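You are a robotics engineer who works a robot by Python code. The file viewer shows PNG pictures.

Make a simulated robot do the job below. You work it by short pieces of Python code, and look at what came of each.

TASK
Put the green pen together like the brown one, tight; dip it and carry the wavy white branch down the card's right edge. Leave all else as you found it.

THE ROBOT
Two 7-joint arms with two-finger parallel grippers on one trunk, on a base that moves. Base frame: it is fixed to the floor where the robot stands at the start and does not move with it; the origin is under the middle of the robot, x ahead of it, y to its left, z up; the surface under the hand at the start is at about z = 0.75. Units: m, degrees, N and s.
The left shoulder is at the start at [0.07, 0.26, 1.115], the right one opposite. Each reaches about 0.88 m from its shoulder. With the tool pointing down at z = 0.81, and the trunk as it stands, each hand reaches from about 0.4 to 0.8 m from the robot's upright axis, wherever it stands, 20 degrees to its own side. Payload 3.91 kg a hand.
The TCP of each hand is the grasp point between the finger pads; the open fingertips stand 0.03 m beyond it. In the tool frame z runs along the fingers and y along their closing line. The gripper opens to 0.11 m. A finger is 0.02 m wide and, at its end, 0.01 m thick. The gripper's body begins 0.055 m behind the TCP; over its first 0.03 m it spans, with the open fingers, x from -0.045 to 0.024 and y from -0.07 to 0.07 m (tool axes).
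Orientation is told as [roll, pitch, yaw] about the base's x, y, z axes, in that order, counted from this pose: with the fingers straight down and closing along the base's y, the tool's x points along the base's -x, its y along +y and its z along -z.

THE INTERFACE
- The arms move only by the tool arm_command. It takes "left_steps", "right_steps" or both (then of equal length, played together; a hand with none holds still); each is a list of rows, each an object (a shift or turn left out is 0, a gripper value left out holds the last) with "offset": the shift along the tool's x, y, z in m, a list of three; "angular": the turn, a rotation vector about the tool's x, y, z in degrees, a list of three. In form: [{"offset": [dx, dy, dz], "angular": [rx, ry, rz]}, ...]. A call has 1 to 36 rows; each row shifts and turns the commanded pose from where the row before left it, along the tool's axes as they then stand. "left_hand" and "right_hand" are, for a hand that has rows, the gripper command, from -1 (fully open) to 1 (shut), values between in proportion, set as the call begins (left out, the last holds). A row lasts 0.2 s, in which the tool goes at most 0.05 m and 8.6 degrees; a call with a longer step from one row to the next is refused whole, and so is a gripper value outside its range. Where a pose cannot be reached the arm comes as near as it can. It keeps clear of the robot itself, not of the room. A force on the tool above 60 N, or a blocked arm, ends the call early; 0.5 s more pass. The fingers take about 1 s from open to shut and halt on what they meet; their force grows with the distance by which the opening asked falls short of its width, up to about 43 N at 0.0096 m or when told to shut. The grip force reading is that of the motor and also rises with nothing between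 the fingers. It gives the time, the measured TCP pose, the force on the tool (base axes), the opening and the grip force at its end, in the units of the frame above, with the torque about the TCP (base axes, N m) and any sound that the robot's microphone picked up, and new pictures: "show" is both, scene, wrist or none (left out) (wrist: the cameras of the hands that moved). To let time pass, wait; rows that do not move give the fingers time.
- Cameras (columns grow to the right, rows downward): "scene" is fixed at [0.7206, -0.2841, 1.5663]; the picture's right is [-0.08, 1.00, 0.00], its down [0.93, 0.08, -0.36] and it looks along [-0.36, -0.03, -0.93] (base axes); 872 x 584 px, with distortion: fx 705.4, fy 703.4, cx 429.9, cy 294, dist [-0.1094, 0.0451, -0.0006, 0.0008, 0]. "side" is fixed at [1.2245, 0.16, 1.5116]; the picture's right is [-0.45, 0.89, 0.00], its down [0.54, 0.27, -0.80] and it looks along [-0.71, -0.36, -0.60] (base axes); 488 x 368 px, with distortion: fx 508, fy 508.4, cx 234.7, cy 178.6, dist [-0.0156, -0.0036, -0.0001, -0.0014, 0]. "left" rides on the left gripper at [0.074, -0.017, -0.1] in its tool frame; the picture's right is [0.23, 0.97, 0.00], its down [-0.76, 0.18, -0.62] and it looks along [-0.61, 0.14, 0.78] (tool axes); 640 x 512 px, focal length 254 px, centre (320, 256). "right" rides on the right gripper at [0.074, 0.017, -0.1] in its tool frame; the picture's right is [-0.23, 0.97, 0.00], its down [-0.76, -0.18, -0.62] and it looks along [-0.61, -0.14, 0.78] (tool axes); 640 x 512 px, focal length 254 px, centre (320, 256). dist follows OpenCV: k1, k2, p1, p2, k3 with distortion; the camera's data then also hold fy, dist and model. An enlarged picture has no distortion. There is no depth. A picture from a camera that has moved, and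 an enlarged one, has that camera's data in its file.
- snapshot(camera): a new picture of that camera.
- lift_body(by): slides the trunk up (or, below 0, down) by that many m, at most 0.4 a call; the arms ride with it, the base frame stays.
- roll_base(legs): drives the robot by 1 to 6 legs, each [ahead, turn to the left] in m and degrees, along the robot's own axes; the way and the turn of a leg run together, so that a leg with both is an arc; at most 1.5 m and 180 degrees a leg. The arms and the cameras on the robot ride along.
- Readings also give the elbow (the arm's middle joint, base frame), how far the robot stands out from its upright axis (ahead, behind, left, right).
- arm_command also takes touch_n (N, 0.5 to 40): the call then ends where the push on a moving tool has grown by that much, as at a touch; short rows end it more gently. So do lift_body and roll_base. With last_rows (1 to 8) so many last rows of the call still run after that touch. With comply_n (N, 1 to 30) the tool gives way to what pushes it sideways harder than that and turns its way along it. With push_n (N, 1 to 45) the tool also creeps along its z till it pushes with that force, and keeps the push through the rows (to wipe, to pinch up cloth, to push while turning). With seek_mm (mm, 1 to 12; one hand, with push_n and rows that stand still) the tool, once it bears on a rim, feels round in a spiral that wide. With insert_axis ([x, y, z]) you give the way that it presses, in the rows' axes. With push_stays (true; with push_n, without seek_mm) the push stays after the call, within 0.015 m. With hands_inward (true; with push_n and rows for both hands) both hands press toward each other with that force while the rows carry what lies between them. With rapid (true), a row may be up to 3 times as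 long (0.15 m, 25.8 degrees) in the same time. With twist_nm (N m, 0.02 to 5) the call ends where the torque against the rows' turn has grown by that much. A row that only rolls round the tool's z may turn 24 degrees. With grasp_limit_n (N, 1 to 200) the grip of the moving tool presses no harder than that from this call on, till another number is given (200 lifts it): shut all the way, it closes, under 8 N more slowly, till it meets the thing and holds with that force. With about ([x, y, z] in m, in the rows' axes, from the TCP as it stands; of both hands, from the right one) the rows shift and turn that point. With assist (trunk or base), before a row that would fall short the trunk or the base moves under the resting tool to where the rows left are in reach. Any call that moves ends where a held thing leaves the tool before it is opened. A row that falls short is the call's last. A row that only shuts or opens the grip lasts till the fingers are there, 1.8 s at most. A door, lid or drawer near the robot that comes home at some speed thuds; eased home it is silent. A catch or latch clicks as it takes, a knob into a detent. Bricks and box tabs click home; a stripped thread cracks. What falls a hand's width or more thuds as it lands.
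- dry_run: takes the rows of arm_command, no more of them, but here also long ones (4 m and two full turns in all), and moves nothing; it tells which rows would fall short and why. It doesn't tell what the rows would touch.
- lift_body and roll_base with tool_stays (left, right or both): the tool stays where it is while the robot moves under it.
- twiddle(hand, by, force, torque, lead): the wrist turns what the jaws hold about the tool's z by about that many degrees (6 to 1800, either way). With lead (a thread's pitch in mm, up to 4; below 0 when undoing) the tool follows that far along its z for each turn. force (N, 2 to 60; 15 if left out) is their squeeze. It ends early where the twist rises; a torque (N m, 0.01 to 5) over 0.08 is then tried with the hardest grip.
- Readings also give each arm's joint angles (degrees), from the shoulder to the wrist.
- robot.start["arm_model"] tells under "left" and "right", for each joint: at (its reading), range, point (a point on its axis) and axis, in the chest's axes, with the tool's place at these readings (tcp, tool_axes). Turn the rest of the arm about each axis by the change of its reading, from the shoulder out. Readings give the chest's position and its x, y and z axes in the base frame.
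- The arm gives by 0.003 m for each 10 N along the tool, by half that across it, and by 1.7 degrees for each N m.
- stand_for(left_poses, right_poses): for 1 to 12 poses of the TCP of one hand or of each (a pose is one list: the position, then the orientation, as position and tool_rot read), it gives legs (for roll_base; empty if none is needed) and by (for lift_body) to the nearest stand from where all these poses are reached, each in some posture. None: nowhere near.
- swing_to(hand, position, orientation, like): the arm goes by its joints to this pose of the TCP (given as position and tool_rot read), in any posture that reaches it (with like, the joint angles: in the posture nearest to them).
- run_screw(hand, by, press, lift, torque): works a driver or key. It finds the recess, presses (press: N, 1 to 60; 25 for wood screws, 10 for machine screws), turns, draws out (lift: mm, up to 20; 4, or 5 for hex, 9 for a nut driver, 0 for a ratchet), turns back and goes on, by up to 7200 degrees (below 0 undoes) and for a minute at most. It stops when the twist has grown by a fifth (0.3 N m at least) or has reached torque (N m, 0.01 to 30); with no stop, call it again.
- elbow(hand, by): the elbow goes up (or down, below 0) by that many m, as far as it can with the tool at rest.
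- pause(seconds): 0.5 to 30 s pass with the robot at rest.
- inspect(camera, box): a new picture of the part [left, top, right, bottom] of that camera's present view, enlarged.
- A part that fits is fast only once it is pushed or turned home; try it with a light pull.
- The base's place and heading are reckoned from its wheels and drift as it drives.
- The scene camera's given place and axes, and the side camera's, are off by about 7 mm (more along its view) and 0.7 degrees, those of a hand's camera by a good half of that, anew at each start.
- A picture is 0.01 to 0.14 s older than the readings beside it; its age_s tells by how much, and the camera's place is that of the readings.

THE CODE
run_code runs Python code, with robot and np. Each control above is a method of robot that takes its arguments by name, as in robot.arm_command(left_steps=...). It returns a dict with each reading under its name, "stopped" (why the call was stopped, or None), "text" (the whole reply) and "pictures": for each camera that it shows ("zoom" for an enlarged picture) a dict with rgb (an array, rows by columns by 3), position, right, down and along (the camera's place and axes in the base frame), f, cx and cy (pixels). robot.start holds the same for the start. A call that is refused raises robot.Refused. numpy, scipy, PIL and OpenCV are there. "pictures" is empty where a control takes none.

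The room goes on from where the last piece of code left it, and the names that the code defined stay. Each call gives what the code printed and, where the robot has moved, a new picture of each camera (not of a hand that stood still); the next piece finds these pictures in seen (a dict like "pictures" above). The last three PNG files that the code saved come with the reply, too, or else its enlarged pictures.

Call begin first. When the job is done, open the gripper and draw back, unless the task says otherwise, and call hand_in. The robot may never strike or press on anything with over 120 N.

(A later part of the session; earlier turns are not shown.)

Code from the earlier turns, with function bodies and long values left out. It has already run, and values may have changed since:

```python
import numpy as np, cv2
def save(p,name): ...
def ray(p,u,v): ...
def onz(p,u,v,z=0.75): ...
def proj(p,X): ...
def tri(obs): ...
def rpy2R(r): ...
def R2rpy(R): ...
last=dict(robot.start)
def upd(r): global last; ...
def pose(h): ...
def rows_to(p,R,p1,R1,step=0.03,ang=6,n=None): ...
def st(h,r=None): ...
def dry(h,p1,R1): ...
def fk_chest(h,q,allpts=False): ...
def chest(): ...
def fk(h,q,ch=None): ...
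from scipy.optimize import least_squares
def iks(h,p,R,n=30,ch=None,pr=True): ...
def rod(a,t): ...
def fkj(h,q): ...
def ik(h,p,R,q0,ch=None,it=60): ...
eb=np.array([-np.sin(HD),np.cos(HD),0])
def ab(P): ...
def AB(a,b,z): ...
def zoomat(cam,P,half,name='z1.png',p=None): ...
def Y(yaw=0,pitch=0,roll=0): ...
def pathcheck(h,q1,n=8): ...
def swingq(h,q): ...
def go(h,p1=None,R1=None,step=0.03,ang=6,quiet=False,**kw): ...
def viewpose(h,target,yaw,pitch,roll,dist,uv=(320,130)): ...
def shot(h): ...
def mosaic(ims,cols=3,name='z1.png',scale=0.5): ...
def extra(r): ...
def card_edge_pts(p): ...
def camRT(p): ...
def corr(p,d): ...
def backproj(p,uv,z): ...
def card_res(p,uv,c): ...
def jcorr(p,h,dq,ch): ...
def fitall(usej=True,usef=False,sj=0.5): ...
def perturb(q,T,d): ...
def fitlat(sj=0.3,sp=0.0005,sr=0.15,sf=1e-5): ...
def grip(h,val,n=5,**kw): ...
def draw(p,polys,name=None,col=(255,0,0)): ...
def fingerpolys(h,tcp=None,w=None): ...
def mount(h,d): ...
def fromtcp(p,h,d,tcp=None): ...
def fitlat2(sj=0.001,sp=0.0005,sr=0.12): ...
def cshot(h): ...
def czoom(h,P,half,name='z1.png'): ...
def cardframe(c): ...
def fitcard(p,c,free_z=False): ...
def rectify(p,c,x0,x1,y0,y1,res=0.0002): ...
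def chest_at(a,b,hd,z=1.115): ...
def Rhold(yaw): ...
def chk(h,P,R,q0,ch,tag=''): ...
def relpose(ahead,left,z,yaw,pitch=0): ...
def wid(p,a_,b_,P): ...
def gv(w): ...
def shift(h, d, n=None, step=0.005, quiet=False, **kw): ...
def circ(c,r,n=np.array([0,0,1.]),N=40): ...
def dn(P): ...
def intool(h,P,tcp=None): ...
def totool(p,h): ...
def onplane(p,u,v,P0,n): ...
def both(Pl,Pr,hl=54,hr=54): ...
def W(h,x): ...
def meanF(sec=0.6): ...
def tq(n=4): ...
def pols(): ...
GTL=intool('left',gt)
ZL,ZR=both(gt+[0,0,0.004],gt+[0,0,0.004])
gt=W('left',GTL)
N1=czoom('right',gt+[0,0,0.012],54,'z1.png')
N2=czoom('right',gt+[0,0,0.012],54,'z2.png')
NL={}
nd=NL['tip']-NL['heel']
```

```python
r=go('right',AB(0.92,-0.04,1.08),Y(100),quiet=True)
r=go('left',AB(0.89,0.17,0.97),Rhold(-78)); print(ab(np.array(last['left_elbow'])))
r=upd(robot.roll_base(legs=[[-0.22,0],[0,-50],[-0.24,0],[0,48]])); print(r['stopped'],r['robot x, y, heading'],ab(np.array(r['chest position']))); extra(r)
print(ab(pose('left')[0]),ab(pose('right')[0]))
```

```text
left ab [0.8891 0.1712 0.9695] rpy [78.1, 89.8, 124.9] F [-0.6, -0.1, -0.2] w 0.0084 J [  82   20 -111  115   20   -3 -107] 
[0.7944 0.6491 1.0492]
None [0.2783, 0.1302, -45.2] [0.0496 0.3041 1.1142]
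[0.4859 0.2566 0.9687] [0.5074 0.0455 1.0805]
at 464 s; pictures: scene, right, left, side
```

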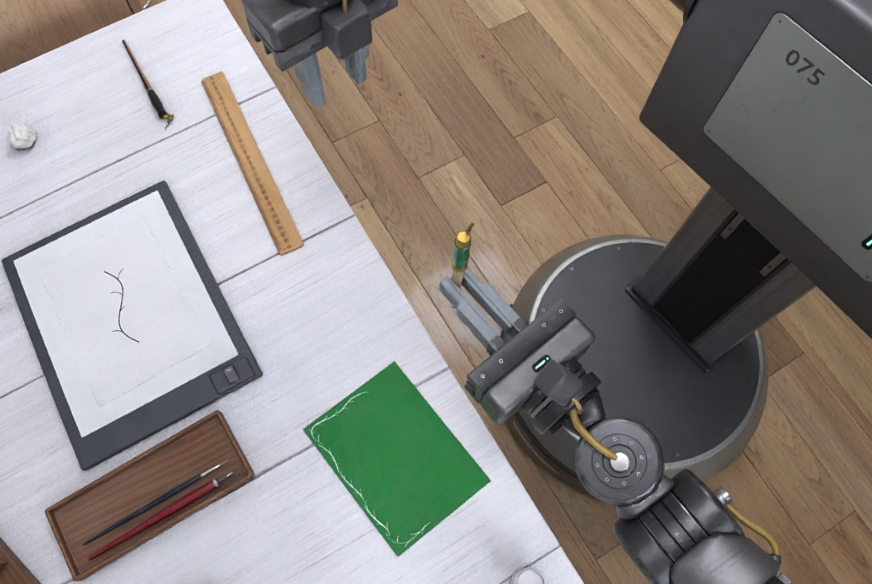

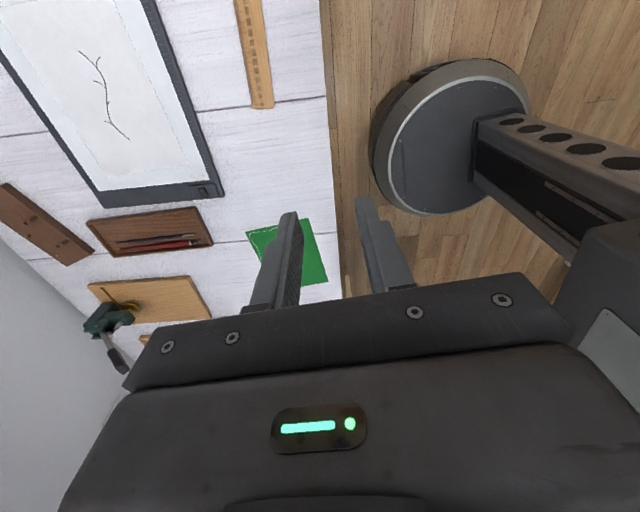

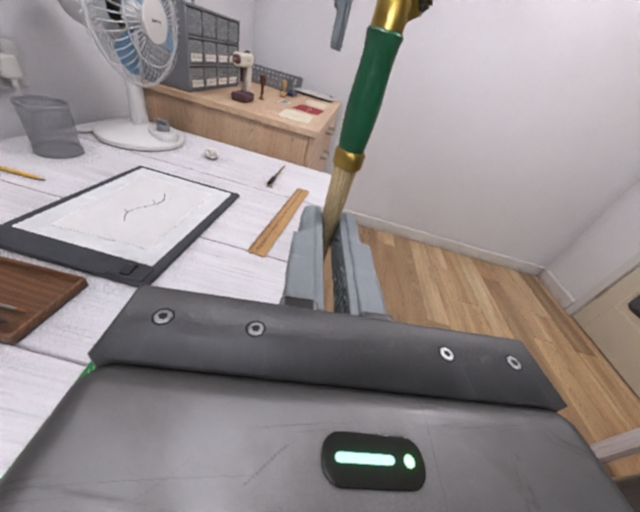

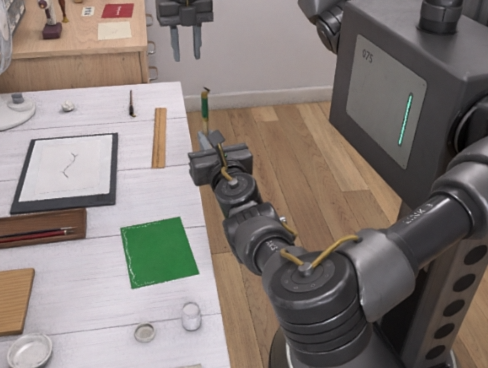

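```python
r=upd(robot.roll_base(legs=[[0.04,0]])); print(r['stopped'],r['robot x, y, heading'],ab(np.array(r['chest position'])))
AXL=np.array([0,-0.0003,0.0203])
dL=np.array([0,-0.165,-0.986]); dL/=np.linalg.norm(dL); AL=np.radians(55); pL=np.array([1.,0,0])
zR=np.sin(AL)*dL+np.cos(AL)*pL; xR=np.sin(AL)*pL-np.cos(AL)*dL; RLR=np.c_[xR,np.cross(zR,xR),zR]
tLR=AXL+[0.067,0,0]-RLR@[0,0,0.018]
print('tip in right',RLR.T@(NL['tip']-tLR),'nib dir',RLR.T@nd/np.linalg.norm(nd))
for (a,b,z,yaw) in[(0.62,0.32,1.0,-75),(0.60,0.30,1.0,-80),(0.58,0.30,1.02,-70)]:
    TLh=AB(a,b,z); RLh=Y(yaw,-90)
    chk('left',TLh,RLh,[82,20,-111,115,20,-3,70],None,'hold')
    chk('right',TLh+RLh@tLR,RLh@RLR,[100,20,-100,100,-50,-20,90],None,'take'); print(R2rpy(RLh@RLR))
```

```text
None [0.3025, 0.1024, -44.8] [0.0872 0.3126 1.115 ]
tip in right [0.0325 0.0023 0.048 ] nib dir [0.2219 0.5894 0.7768]
hold left [ 72.  26. -85. 103.  -3.   8.  73.] err 0.0 0.0 margin 41 elbow [0.42 0.77 1.01]
take right [ 88.  40. -88.  94. -49.  39.  54.] err 0.0 0.0 margin 35 elbow [ 0.54 -0.1   1.11]
[ -0.  -55.   59.5]
hold left [ 72.  24. -85. 103.  -5.  11.  73.] err 0.0 0.0 margin 41 elbow [0.43 0.76 1.01]
take right [ 85.  47. -85. 104. -47.  32.  60.] err 0.0 0.0 margin 37 elbow [ 0.52 -0.13  1.1 ]
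[ -0.  -55.   54.5]
hold left [ 72.  26. -84. 115.  -2.  -8.  74.] err 0.0 0.0 margin 29 elbow [0.42 0.77 1.01]
take right [ 91.  44. -88. 101. -50.  41.  55.] err 0.0 0.0 margin 34 elbow [ 0.53 -0.12  1.12]
[  0.  -55.   64.5]
at 465 s; pictures: scene, right, left, side
```

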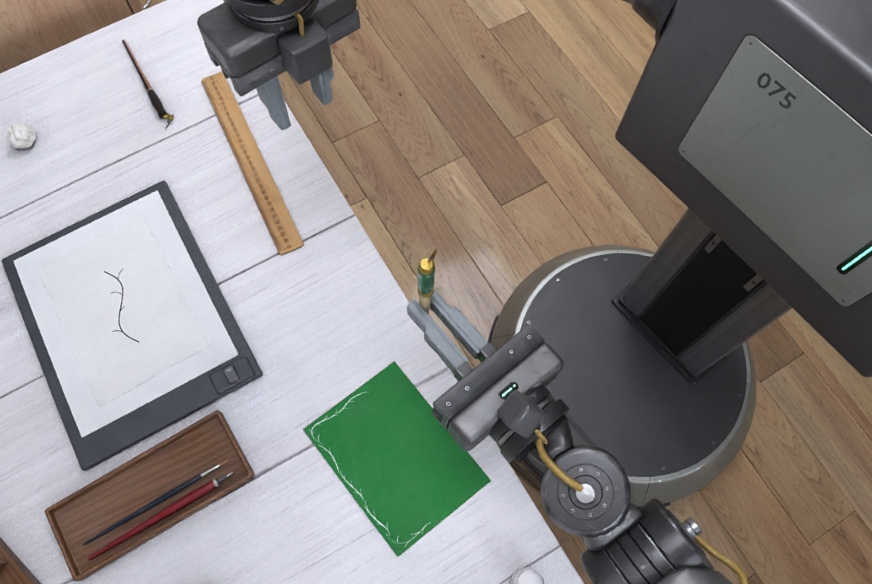

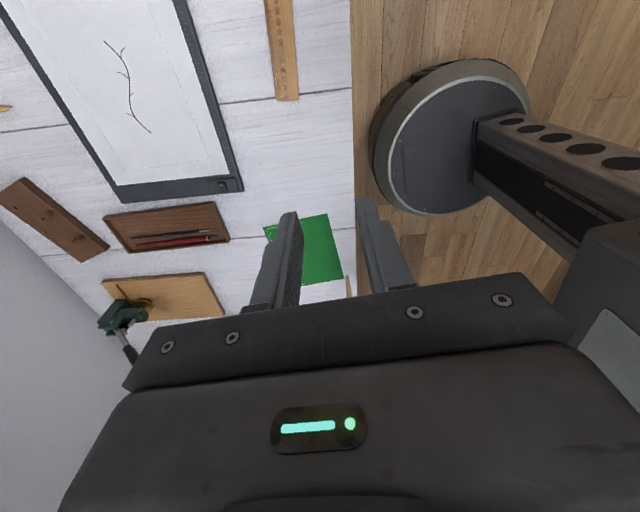

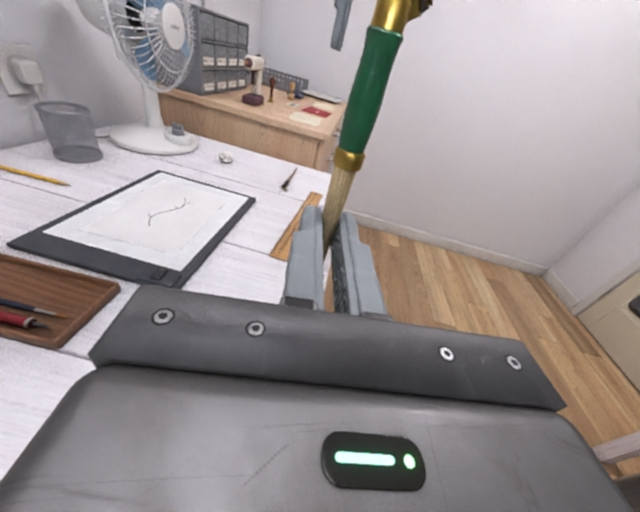

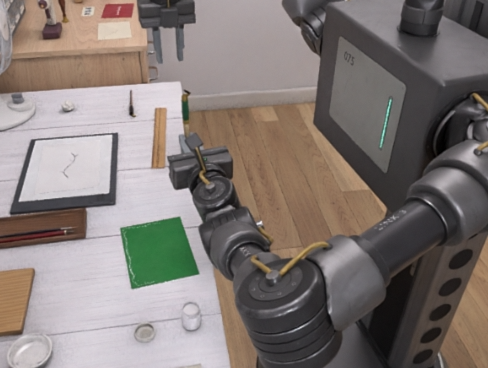

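```python
r=go('left',AB(0.62,0.32,1.0),Rhold(-78))
r=upd(robot.arm_command(left_steps=[{'angular':[0,0,-10]}]*18)); st('left')
r=go('left',AB(0.62,0.32,1.0),Y(-78,-90)); print(ab(np.array(last['left_elbow'])))
TLh,RLh=pose('left'); PR=TLh+RLh@tLR; RR=RLh@RLR
r=go('right',PR-RR[:,2]*0.12+[0,0,0.0],RR)
grip('right',gv(0.034),3)
r=go('right',PR-RR[:,2]*0.045,RR,step=0.015)
gc=W('left',AXL+[0.067,0,0])
ZL=czoom('left',gc,100,None); ZR=czoom('right',gc,100,None)
pl=[[W('left',AXL+[-0.06,0,0]),W('left',AXL+[0.1,0,0])],[W('left',NL['tip'])],[W('right',[0,0,0]),W('right',[0,0,0.07])]]
mosaic([draw(ZL,pl),draw(ZR,pl)],2,'z1.png',1)
```

```text
left ab [0.6197 0.3188 0.9999] rpy [88.2, 89.5, 135.5] F [1.2, 0.8, -1.1] w 0.0084 J [  86   24 -108  101   17   12  -97] 
left p [0.6165, -0.3249, 1.0005] rot [61.6, -89.8, 165.7] F [0.3, 0.1, 0.3] w 0.0084 gf 43.3 J [69.0, 25.1, -79.0, 101.2, -9.6, 12.1, 71.2] stop None
left ab [0.6184 0.3219 0.9976] rpy [-134.1, -89.6, 0.8] F [0.3, 0.7, -0.4] w 0.0084 J [ 69  25 -79 101 -10  13  71] 
[0.4166 0.7722 0.9922]
right ab [0.6616 0.1964 1.0104] rpy [0.6, -55.0, 55.3] F [0.6, 0.6, -0.3] w 0.0338 J [ 111   48 -114   93  -34   54   61] 
right w 0.0338 gf 0.0 F [0.1, -1.1, 0.2] 
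   > left_mean force: [-0.12, 0.14, -0.32]
   > right_mean force: [-0.22, 0.2, 0.03]
right ab [0.6424 0.2552 0.9683] rpy [0.7, -54.9, 55.9] F [-0.2, -0.8, -0.4] w 0.0338 J [ 103   44 -111   97  -30   44   64]
at 476 s; pictures: scene, right, left, side, z1.png
```

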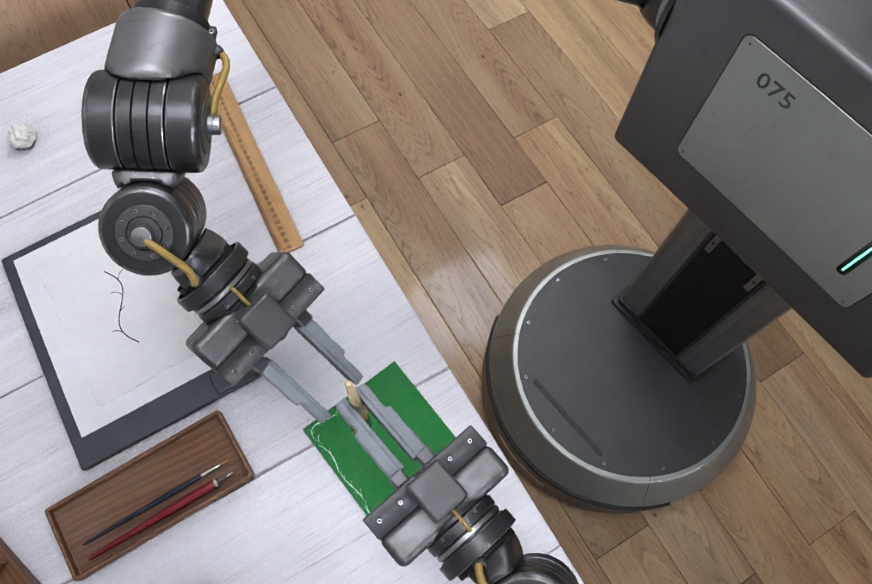

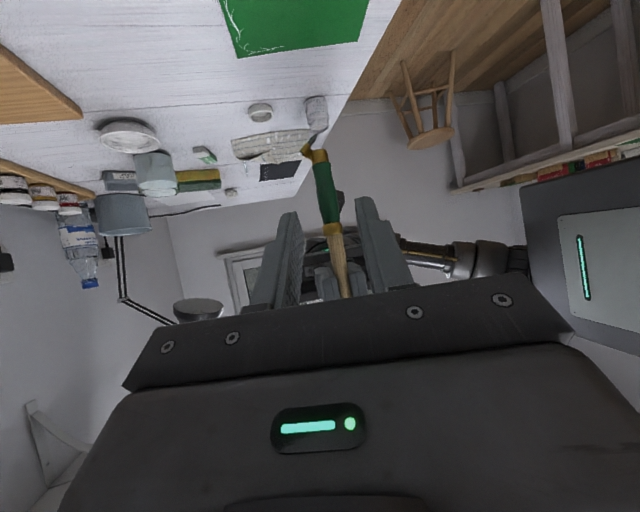

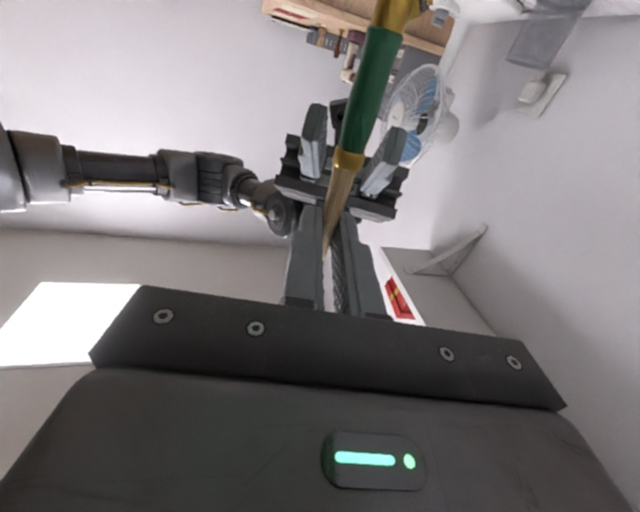

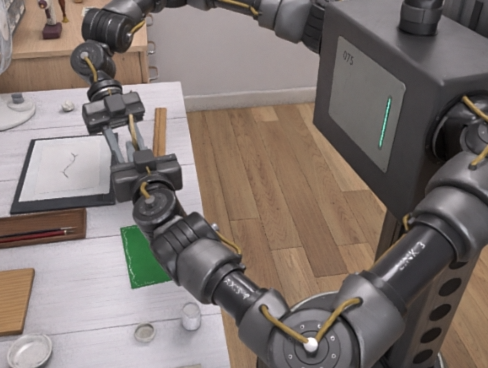

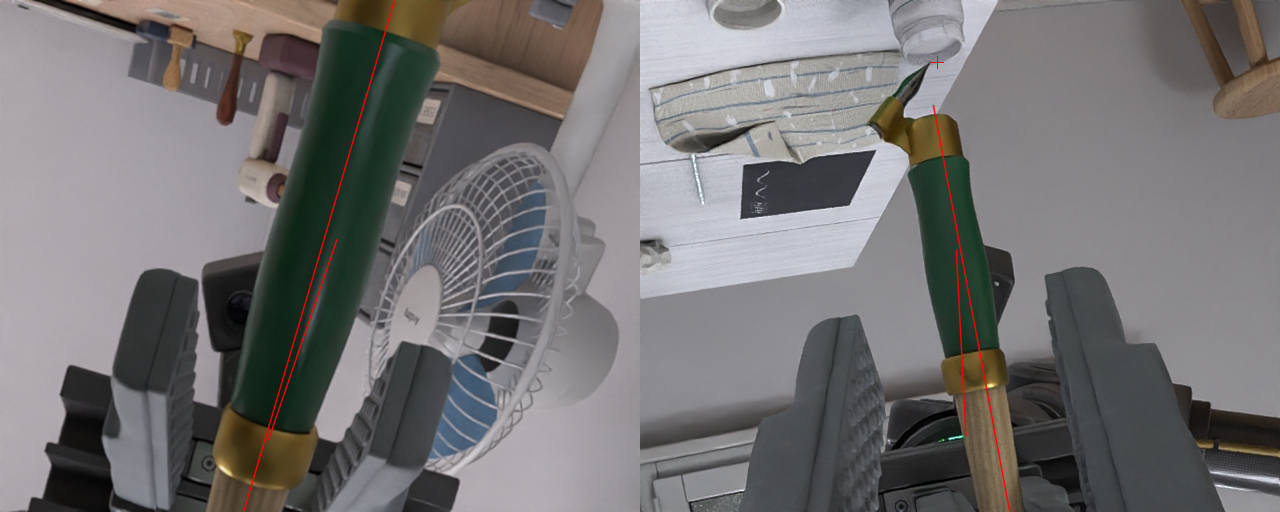

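```python
T,R=pose('right')
r=shift('right',R[:,2]*0.045,step=0.004,touch_n=3)
ZL=czoom('left',gc,100,None); ZR=czoom('right',gc,80,None)
pp=np.array([np.sin(AL),0,np.cos(AL)])
pl=[[W('right',[0,0,0.018]-pp*0.05),W('right',[0,0,0.018]+pp*0.03)],[W('right',RLR.T@(NL['tip']-tLR))]]
mosaic([draw(ZL,pl),draw(ZR,pl)],2,'z1.png',1)
```

```text
right ab [0.6269 0.2881 0.9397] rpy [0.6, -54.9, 55.8] F [0.8, 0.0, 0.2] w 0.0338
at 479 s; pictures: scene, right, side, z1.png
```

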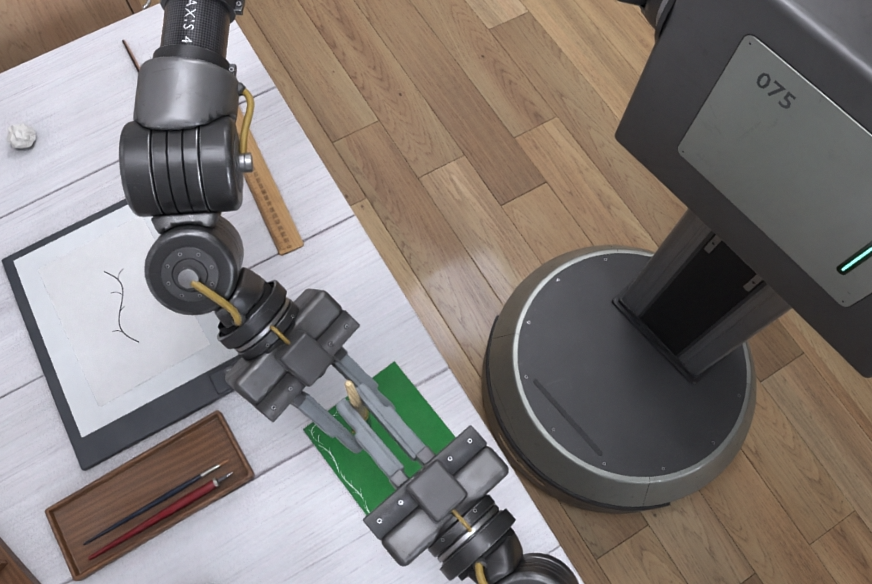

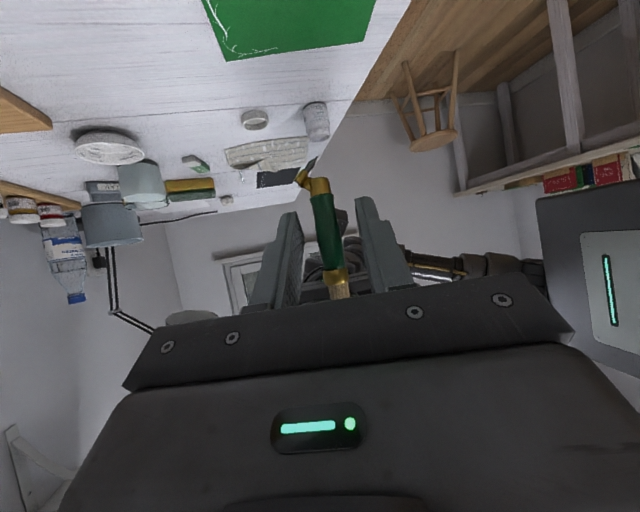

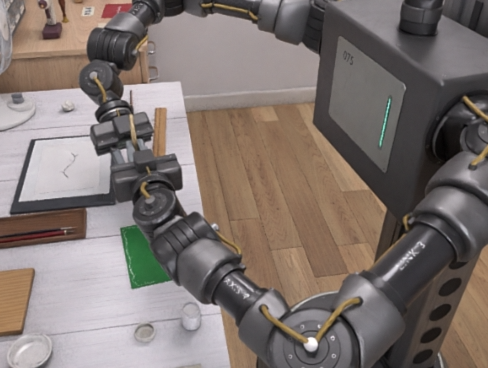

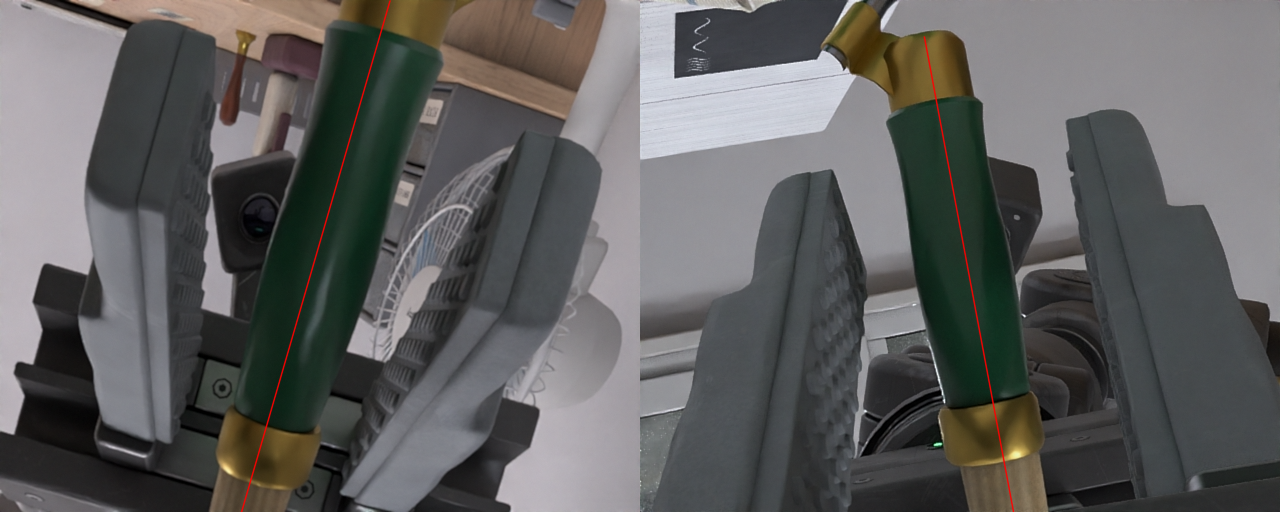

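```python
grip('right',1,7,grasp_limit_n=200)
print([ab(f) for f in meanF()])
if last['right_finger_force']>30 and last['right_width']>0.009:
    grip('left',gv(0.04),5)
    T,R=pose('left'); r=shift('left',-R[:,2]*0.06,step=0.01)
    TIPR=RLR.T@(NL['tip']-tLR)
    r=go('left',pose('left')[0]+[0,0,-0.065]+R[:,2]*0.0,None)
    ZL=czoom('left',W('right',TIPR)+[0,0,0.008],54,None); ZR=czoom('right',W('right',TIPR)+[0,0,0.008],54,None)
    pl=[[W('right',TIPR)]]
    mosaic([draw(ZL,pl),draw(ZR,pl)],2,'z1.png',1); print(proj(ZL,W('right',TIPR)),proj(ZR,W('right',TIPR)))
```

```text
right w 0.0125 gf 42.8 F [0.8, 0.5, 1.3] 
   > left_mean force: [-0.2, -0.06, -0.55]
   > right_mean force: [0.1, 0.16, 0.13]
[array([ 0.2138, -0.3572, -1.05  ]), array([0.1508, 0.5292, 0.33  ])]
left w 0.0404 gf 0.0 F [-0.3, 0.7, 0.5] 
   > left_mean force: [-0.36, 0.0, -0.34]
   > right_mean force: [-0.01, -0.03, 0.01]
left ab [0.606  0.3794 0.9984] rpy [-132.5, -89.7, -0.8] F [-0.1, -0.7, 0.4] w 0.0404 
left ab [0.6074 0.3787 0.9324] rpy [-136.9, -89.5, 3.5] F [0.0, 0.2, -1.0] w 0.0404 J [ 62  32 -81 100  -7  21  65] 
[342.1281 176.6816] [306.6491 177.3505]
at 486 s; pictures: scene, right, left, side, z1.png
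```

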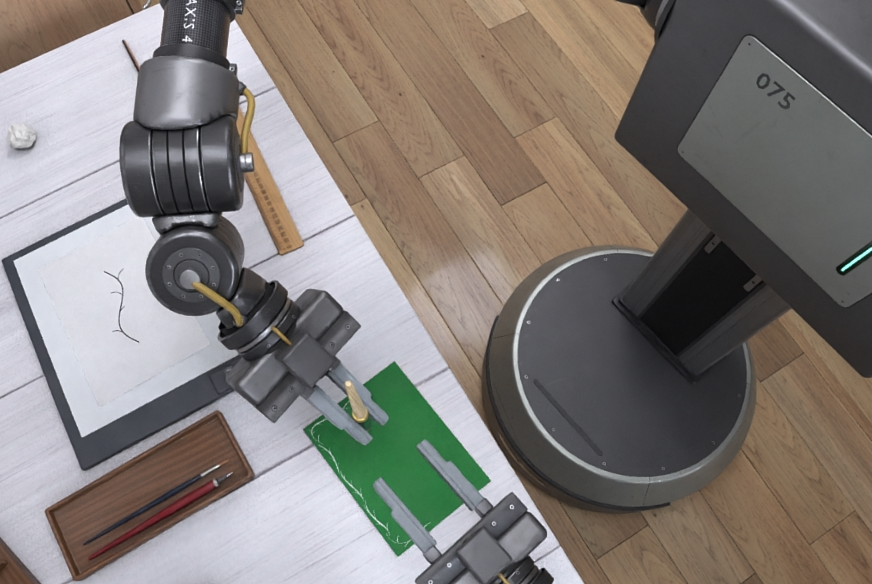

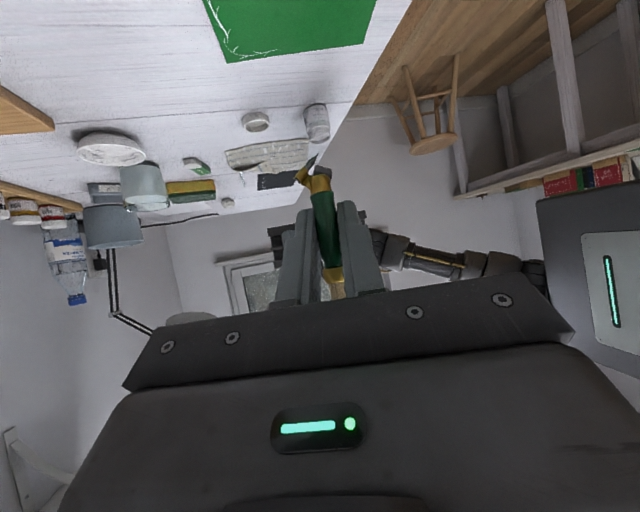

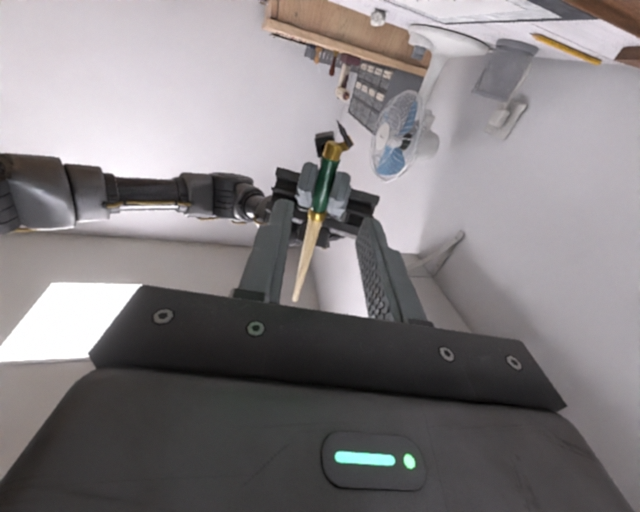

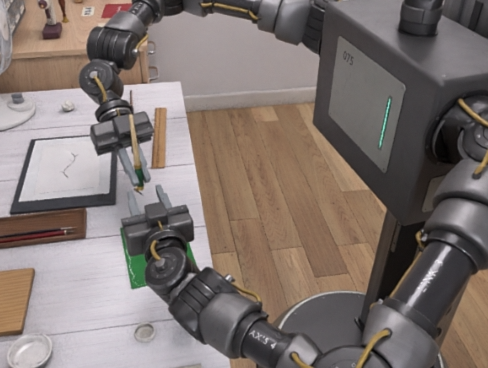

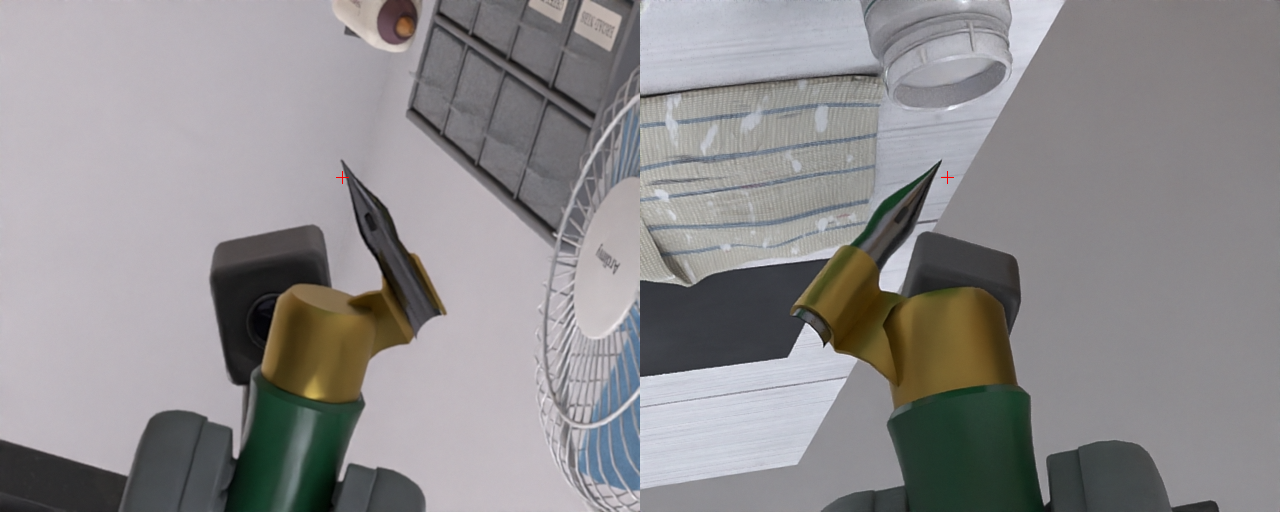

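```python
ZRt=totool(ZR,'right'); obsR=[(ZRt,301,160)]
def inright(p):
    # express a left picture in the right tool's frame
    T,R=pose('right'); q=dict(p); o,C=camRT(p); q['position']=R.T@(o-T); q['right'],q['down'],q['along']=(R.T@C).T; return q
V=[inright(ZL)]
def gotip(Ptip,R1,**kw): return go('right',np.array(Ptip)-R1@TIPR,R1,**kw)
r=shift('left',[0,0,0.04],step=0.02)
tp=W('right',TIPR)+[0,0,0.03]-eb*0.03
ims=[]
for yaw in (45,):
    r=gotip(tp,Y(yaw,-45))
    ZL=czoom('left',W('right',TIPR)+[0,0,0.008],54,None); V.append(inright(ZL)); ims.append(draw(ZL,[[W('right',TIPR)]])); print(proj(ZL,W('right',TIPR)))
r=gotip(tp,Y(190,-10))
ZL=czoom('left',W('right',TIPR)+[0,0,0.008],54,None); V.append(inright(ZL)); ims.append(draw(ZL,[[W('right',TIPR)]])); print(proj(ZL,W('right',TIPR)))
mosaic(ims,2,'z1.png',1)
```

```text
left ab [0.6079 0.3786 0.9742] rpy [-125.4, -89.6, -7.9] F [-0.1, 0.5, 1.0] w 0.0404 
right ab [0.6129 0.2658 0.9726] rpy [0.5, -45.0, -10.2] F [0.0, 0.6, -0.6] w 0.0125 J [ 115   38 -111  134  -49  -28  145] 
[335.9047 178.7532]
right ab [0.5926 0.2765 0.97  ] rpy [0.2, -10.0, 135.1] F [0.2, 1.2, -0.4] w 0.0125 J [ 126   11 -127  101  -56   40   -3] 
[336.1107 176.9043]
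at 495 s; pictures: scene, right, left, side, z1.png
```

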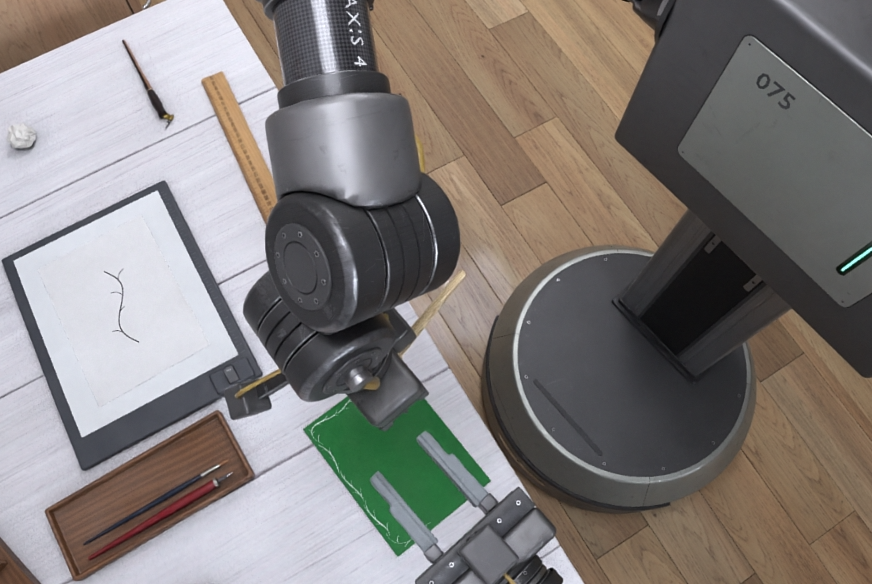

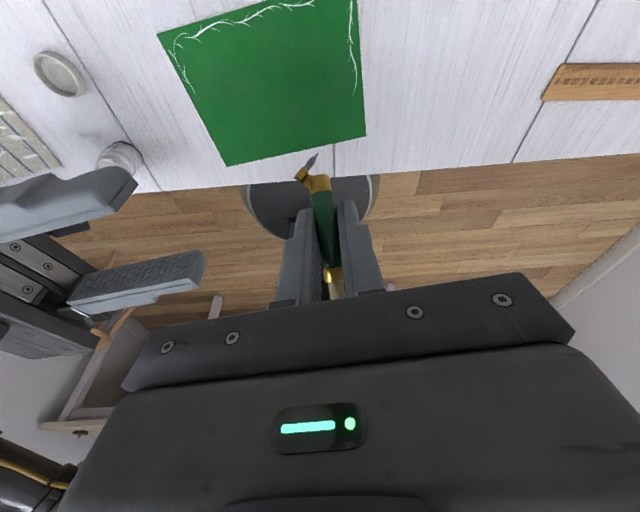

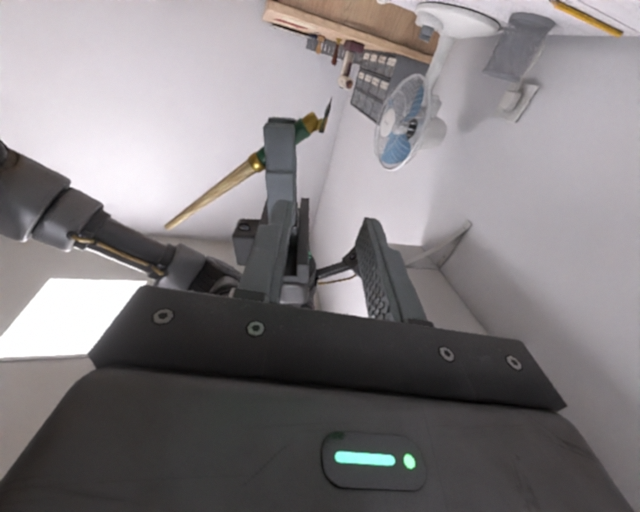

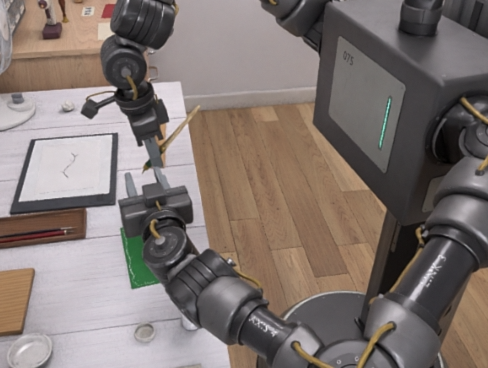

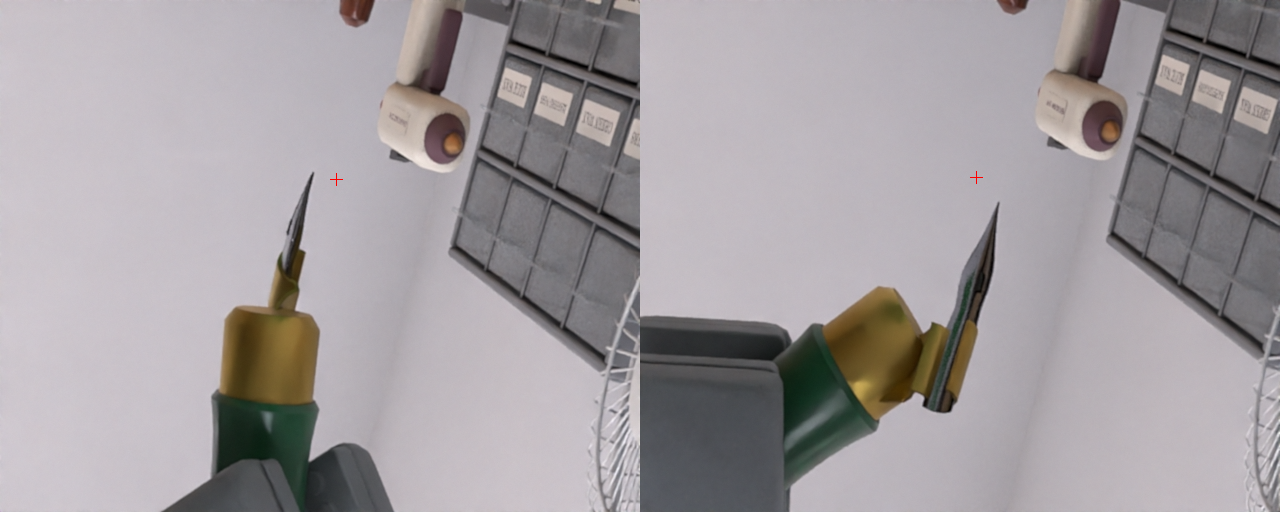

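```python
X,e=tri([(ZRt,301,160),(V[0],342,160),(V[1],314,172),(V[2],359,202)]); print(X*1000,e)
# keep it on the right camera's own ray
o,d=ray(ZRt,301,160); TIPR=o+d*((X-o)@d); print(TIPR*1000)
ZR2=czoom('right',W('right',TIPR)+[0,0,0.008],54,None); print(proj(ZR2,W('right',TIPR)))
HEELR,e=tri([(ZRt,170,325),(V[0],431,323),(V[2],297,408)]); print(HEELR*1000,e)
CTR,e=tri([(V[0],320,297),(V[1],272,309),(V[2],268,314)]); print(CTR*1000,e)
NR=(TIPR-HEELR)/np.linalg.norm(TIPR-HEELR); print(NR,np.linalg.norm(TIPR-HEELR))
save(draw(ZR2,[[W('right',TIPR)],[W('right',HEELR)],[W('right',CTR)]]),'z1.png')
T,R=pose('left'); r=go('left',T-R[:,2]*0.08+[0,0,0.04],None)
r=go('left',AB(0.60,0.52,0.98),Y(-60,-20))
grip('left',-1,4)
JZ1=czoom('left',AB(0.56,0.515,0.78),54,'z2.png')
```

```text
[35.0205  2.563  45.8084] [0.23, 0.46, 0.47, 0.36]
[34.9539  2.3471 45.773 ]
[318.8 213.3]
[ 29.1055 -11.1375  26.8395] [0.1, 0.14, 0.17]
[25.552   1.9747 33.8351] [0.15, 0.11, 0.05]
[0.244  0.5626 0.7899] 0.023969087197822765
left ab [0.5904 0.4586 1.014 ] rpy [-131.4, -89.5, -1.8] F [0.6, 0.4, -0.9] w 0.0404 J [ 68  45 -75 108 -11  25  74] 
left ab [0.6014 0.5184 0.9795] rpy [-0.1, -19.9, -115.1] F [0.6, -1.0, -0.2] w 0.0404 J [107  28 -94 104 -70  13 100] 
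left w 0.1097 gf 0.0 F [0.6, -0.4, 0.2] 
   > left_mean force: [0.08, -0.08, 0.17]
   > right_mean force: [0.06, -0.04, -0.26]
at 503 s; pictures: scene, left, side, z1.png, z2.png
```

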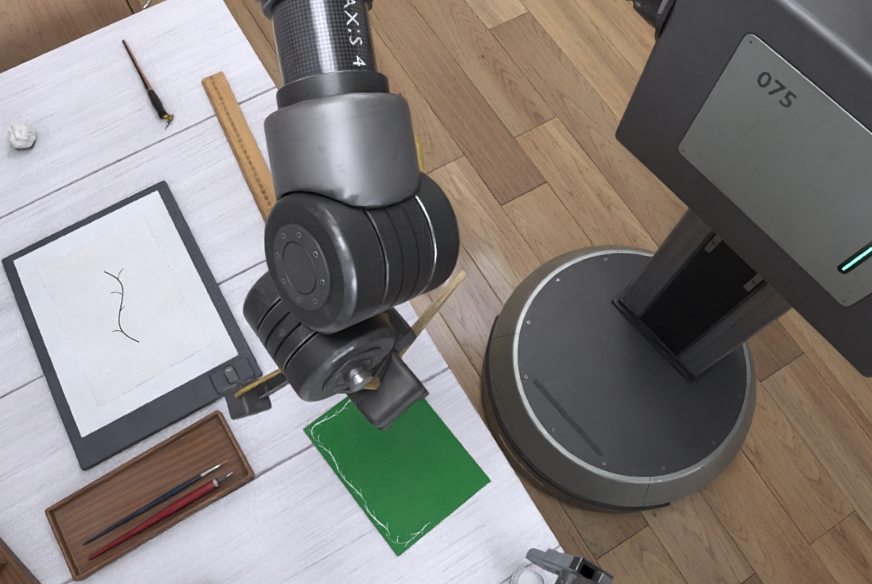

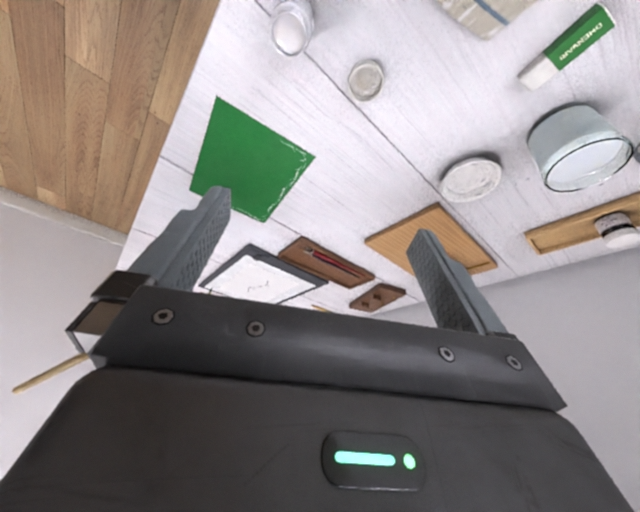

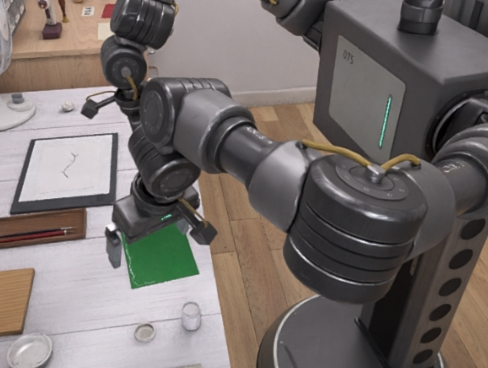

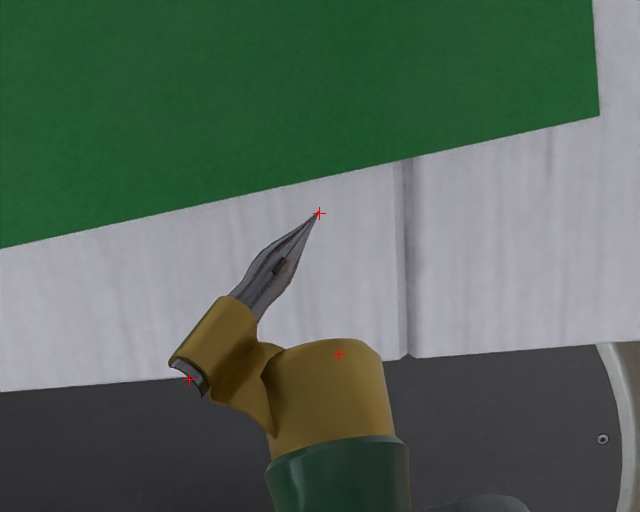

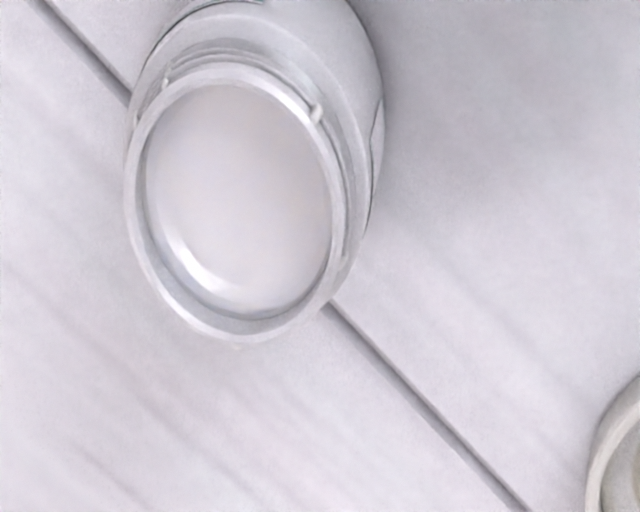

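```python
JC=onz(JZ1,236,207,0.797); print(ab(JC))
P,R=viewpose('left',JC,-30,-10,0,0.19,(320,200)); print(ab(P))
r=go('left',P+[0,0,0.0],R); JZ2=czoom('left',JC-[0,0,0.005],54,'z1.png')
P,R=viewpose('left',JC,-100,-18,0,0.27,(320,240)); print(ab(P))
r=go('left',P,R); JZ3=czoom('left',JC-[0,0,0.01],54,'z2.png')
```

```text
[0.549  0.5144 0.797 ]
[0.5306 0.5232 0.8648]
left ab [0.5297 0.5227 0.8668] rpy [0.2, -9.9, -84.7] F [0.7, 0.3, 0.8] w 0.1097 J [ 102   24 -104  119  -71   -3  145] 
[0.5509 0.6269 0.8879]
left ab [0.5521 0.6284 0.8882] rpy [0.1, -18.2, -155.5] F [-0.3, -1.0, -0.1] w 0.1097 J [ 105   40 -108  102  -66   23   45]
at 508 s; pictures: scene, left, side, z1.png, z2.png
```

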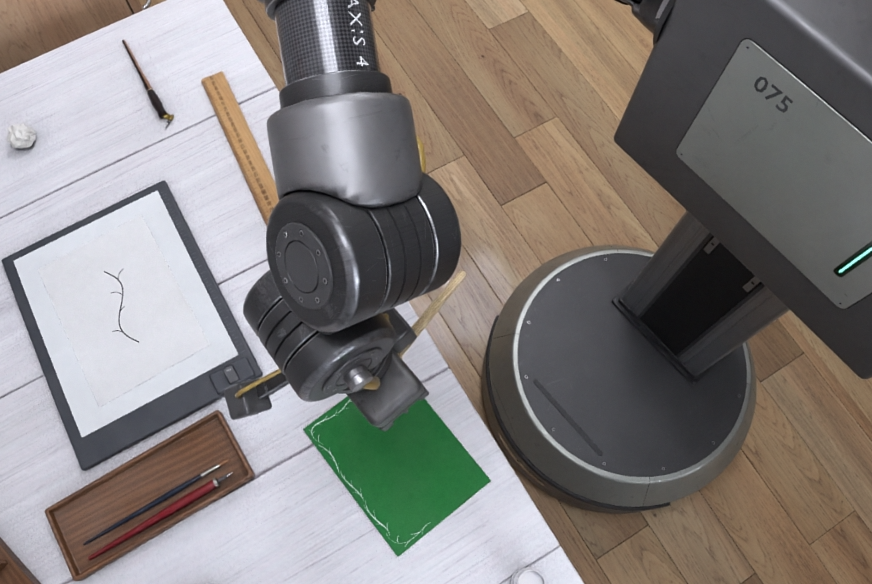

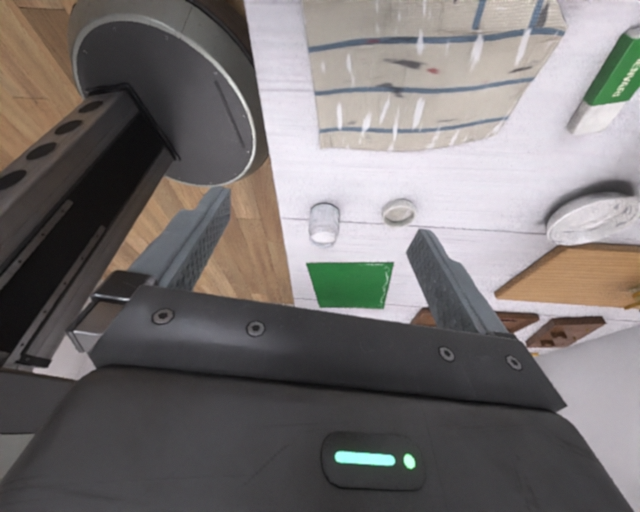

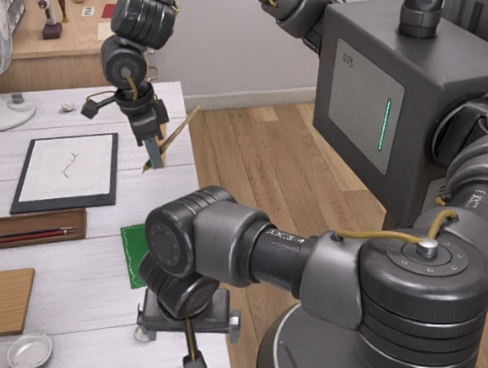

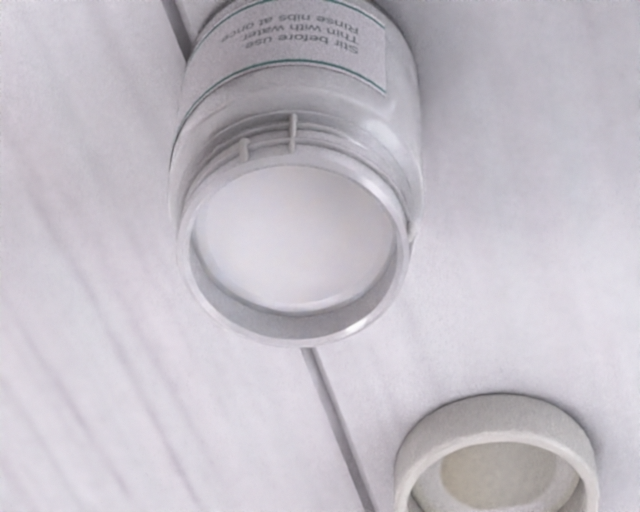

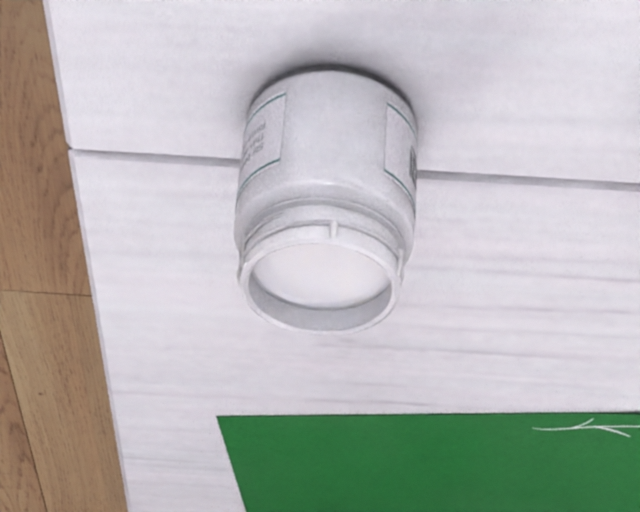

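```python
rimpts=[(JZ1,[(215,84),(137,190),(245,335),(333,215),(160,112),(290,112),(165,285),(310,298)]),(JZ2,[(295,165),(190,250),(297,337),(397,245),(220,187),(370,190),(222,312),(365,312)]),(JZ3,[(322,243),(248,285),(320,331),(391,289),(270,254),(370,257)])]
inkpts=[(JZ2,[(300,313),(230,293),(365,290)]),(JZ3,[(322,309),(275,297),(370,298)]),(JZ1,[(245,319),(180,278)])]
def fr(x,pts): return np.array([np.linalg.norm(onz(p,u,v,x[2])[:2]-x[:2])-x[3] for p,L in pts for u,v in L])*1000
s=least_squares(lambda x:fr(x,rimpts),np.r_[JC,0.013],x_scale=0.001); RIM=s.x; print(ab(RIM[:3]),RIM[3],s.fun.round(2))
s2=least_squares(lambda z:fr(np.r_[RIM[:2],z[0],RIM[3]],inkpts),[RIM[2]-0.006],x_scale=0.001); INKZ=s2.x[0]; print(INKZ,s2.fun.round(2))
pl=[circ(RIM[:3],RIM[3]),circ(np.r_[RIM[:2],INKZ],RIM[3]),circ(np.r_[RIM[:2],0.75],0.017)]
mosaic([draw(z,pl) for z in (JZ2,JZ3)],2,'z1.png',1)
```

```text
[0.5492 0.5111 0.7913] 0.013403696258364411 [-0.17 -1.03  0.26  0.8  -0.4   0.67 -0.67  0.45  0.74  0.2  -0.8  -0.08
  0.9   0.82 -0.42 -0.99 -0.55 -0.24  1.23  0.24 -0.89 -0.07]
0.7863763447267347 [-1.   -0.55 -0.89  0.71  0.48  0.44  0.12 -1.  ]
at 508 s; pictures: z1.png
```

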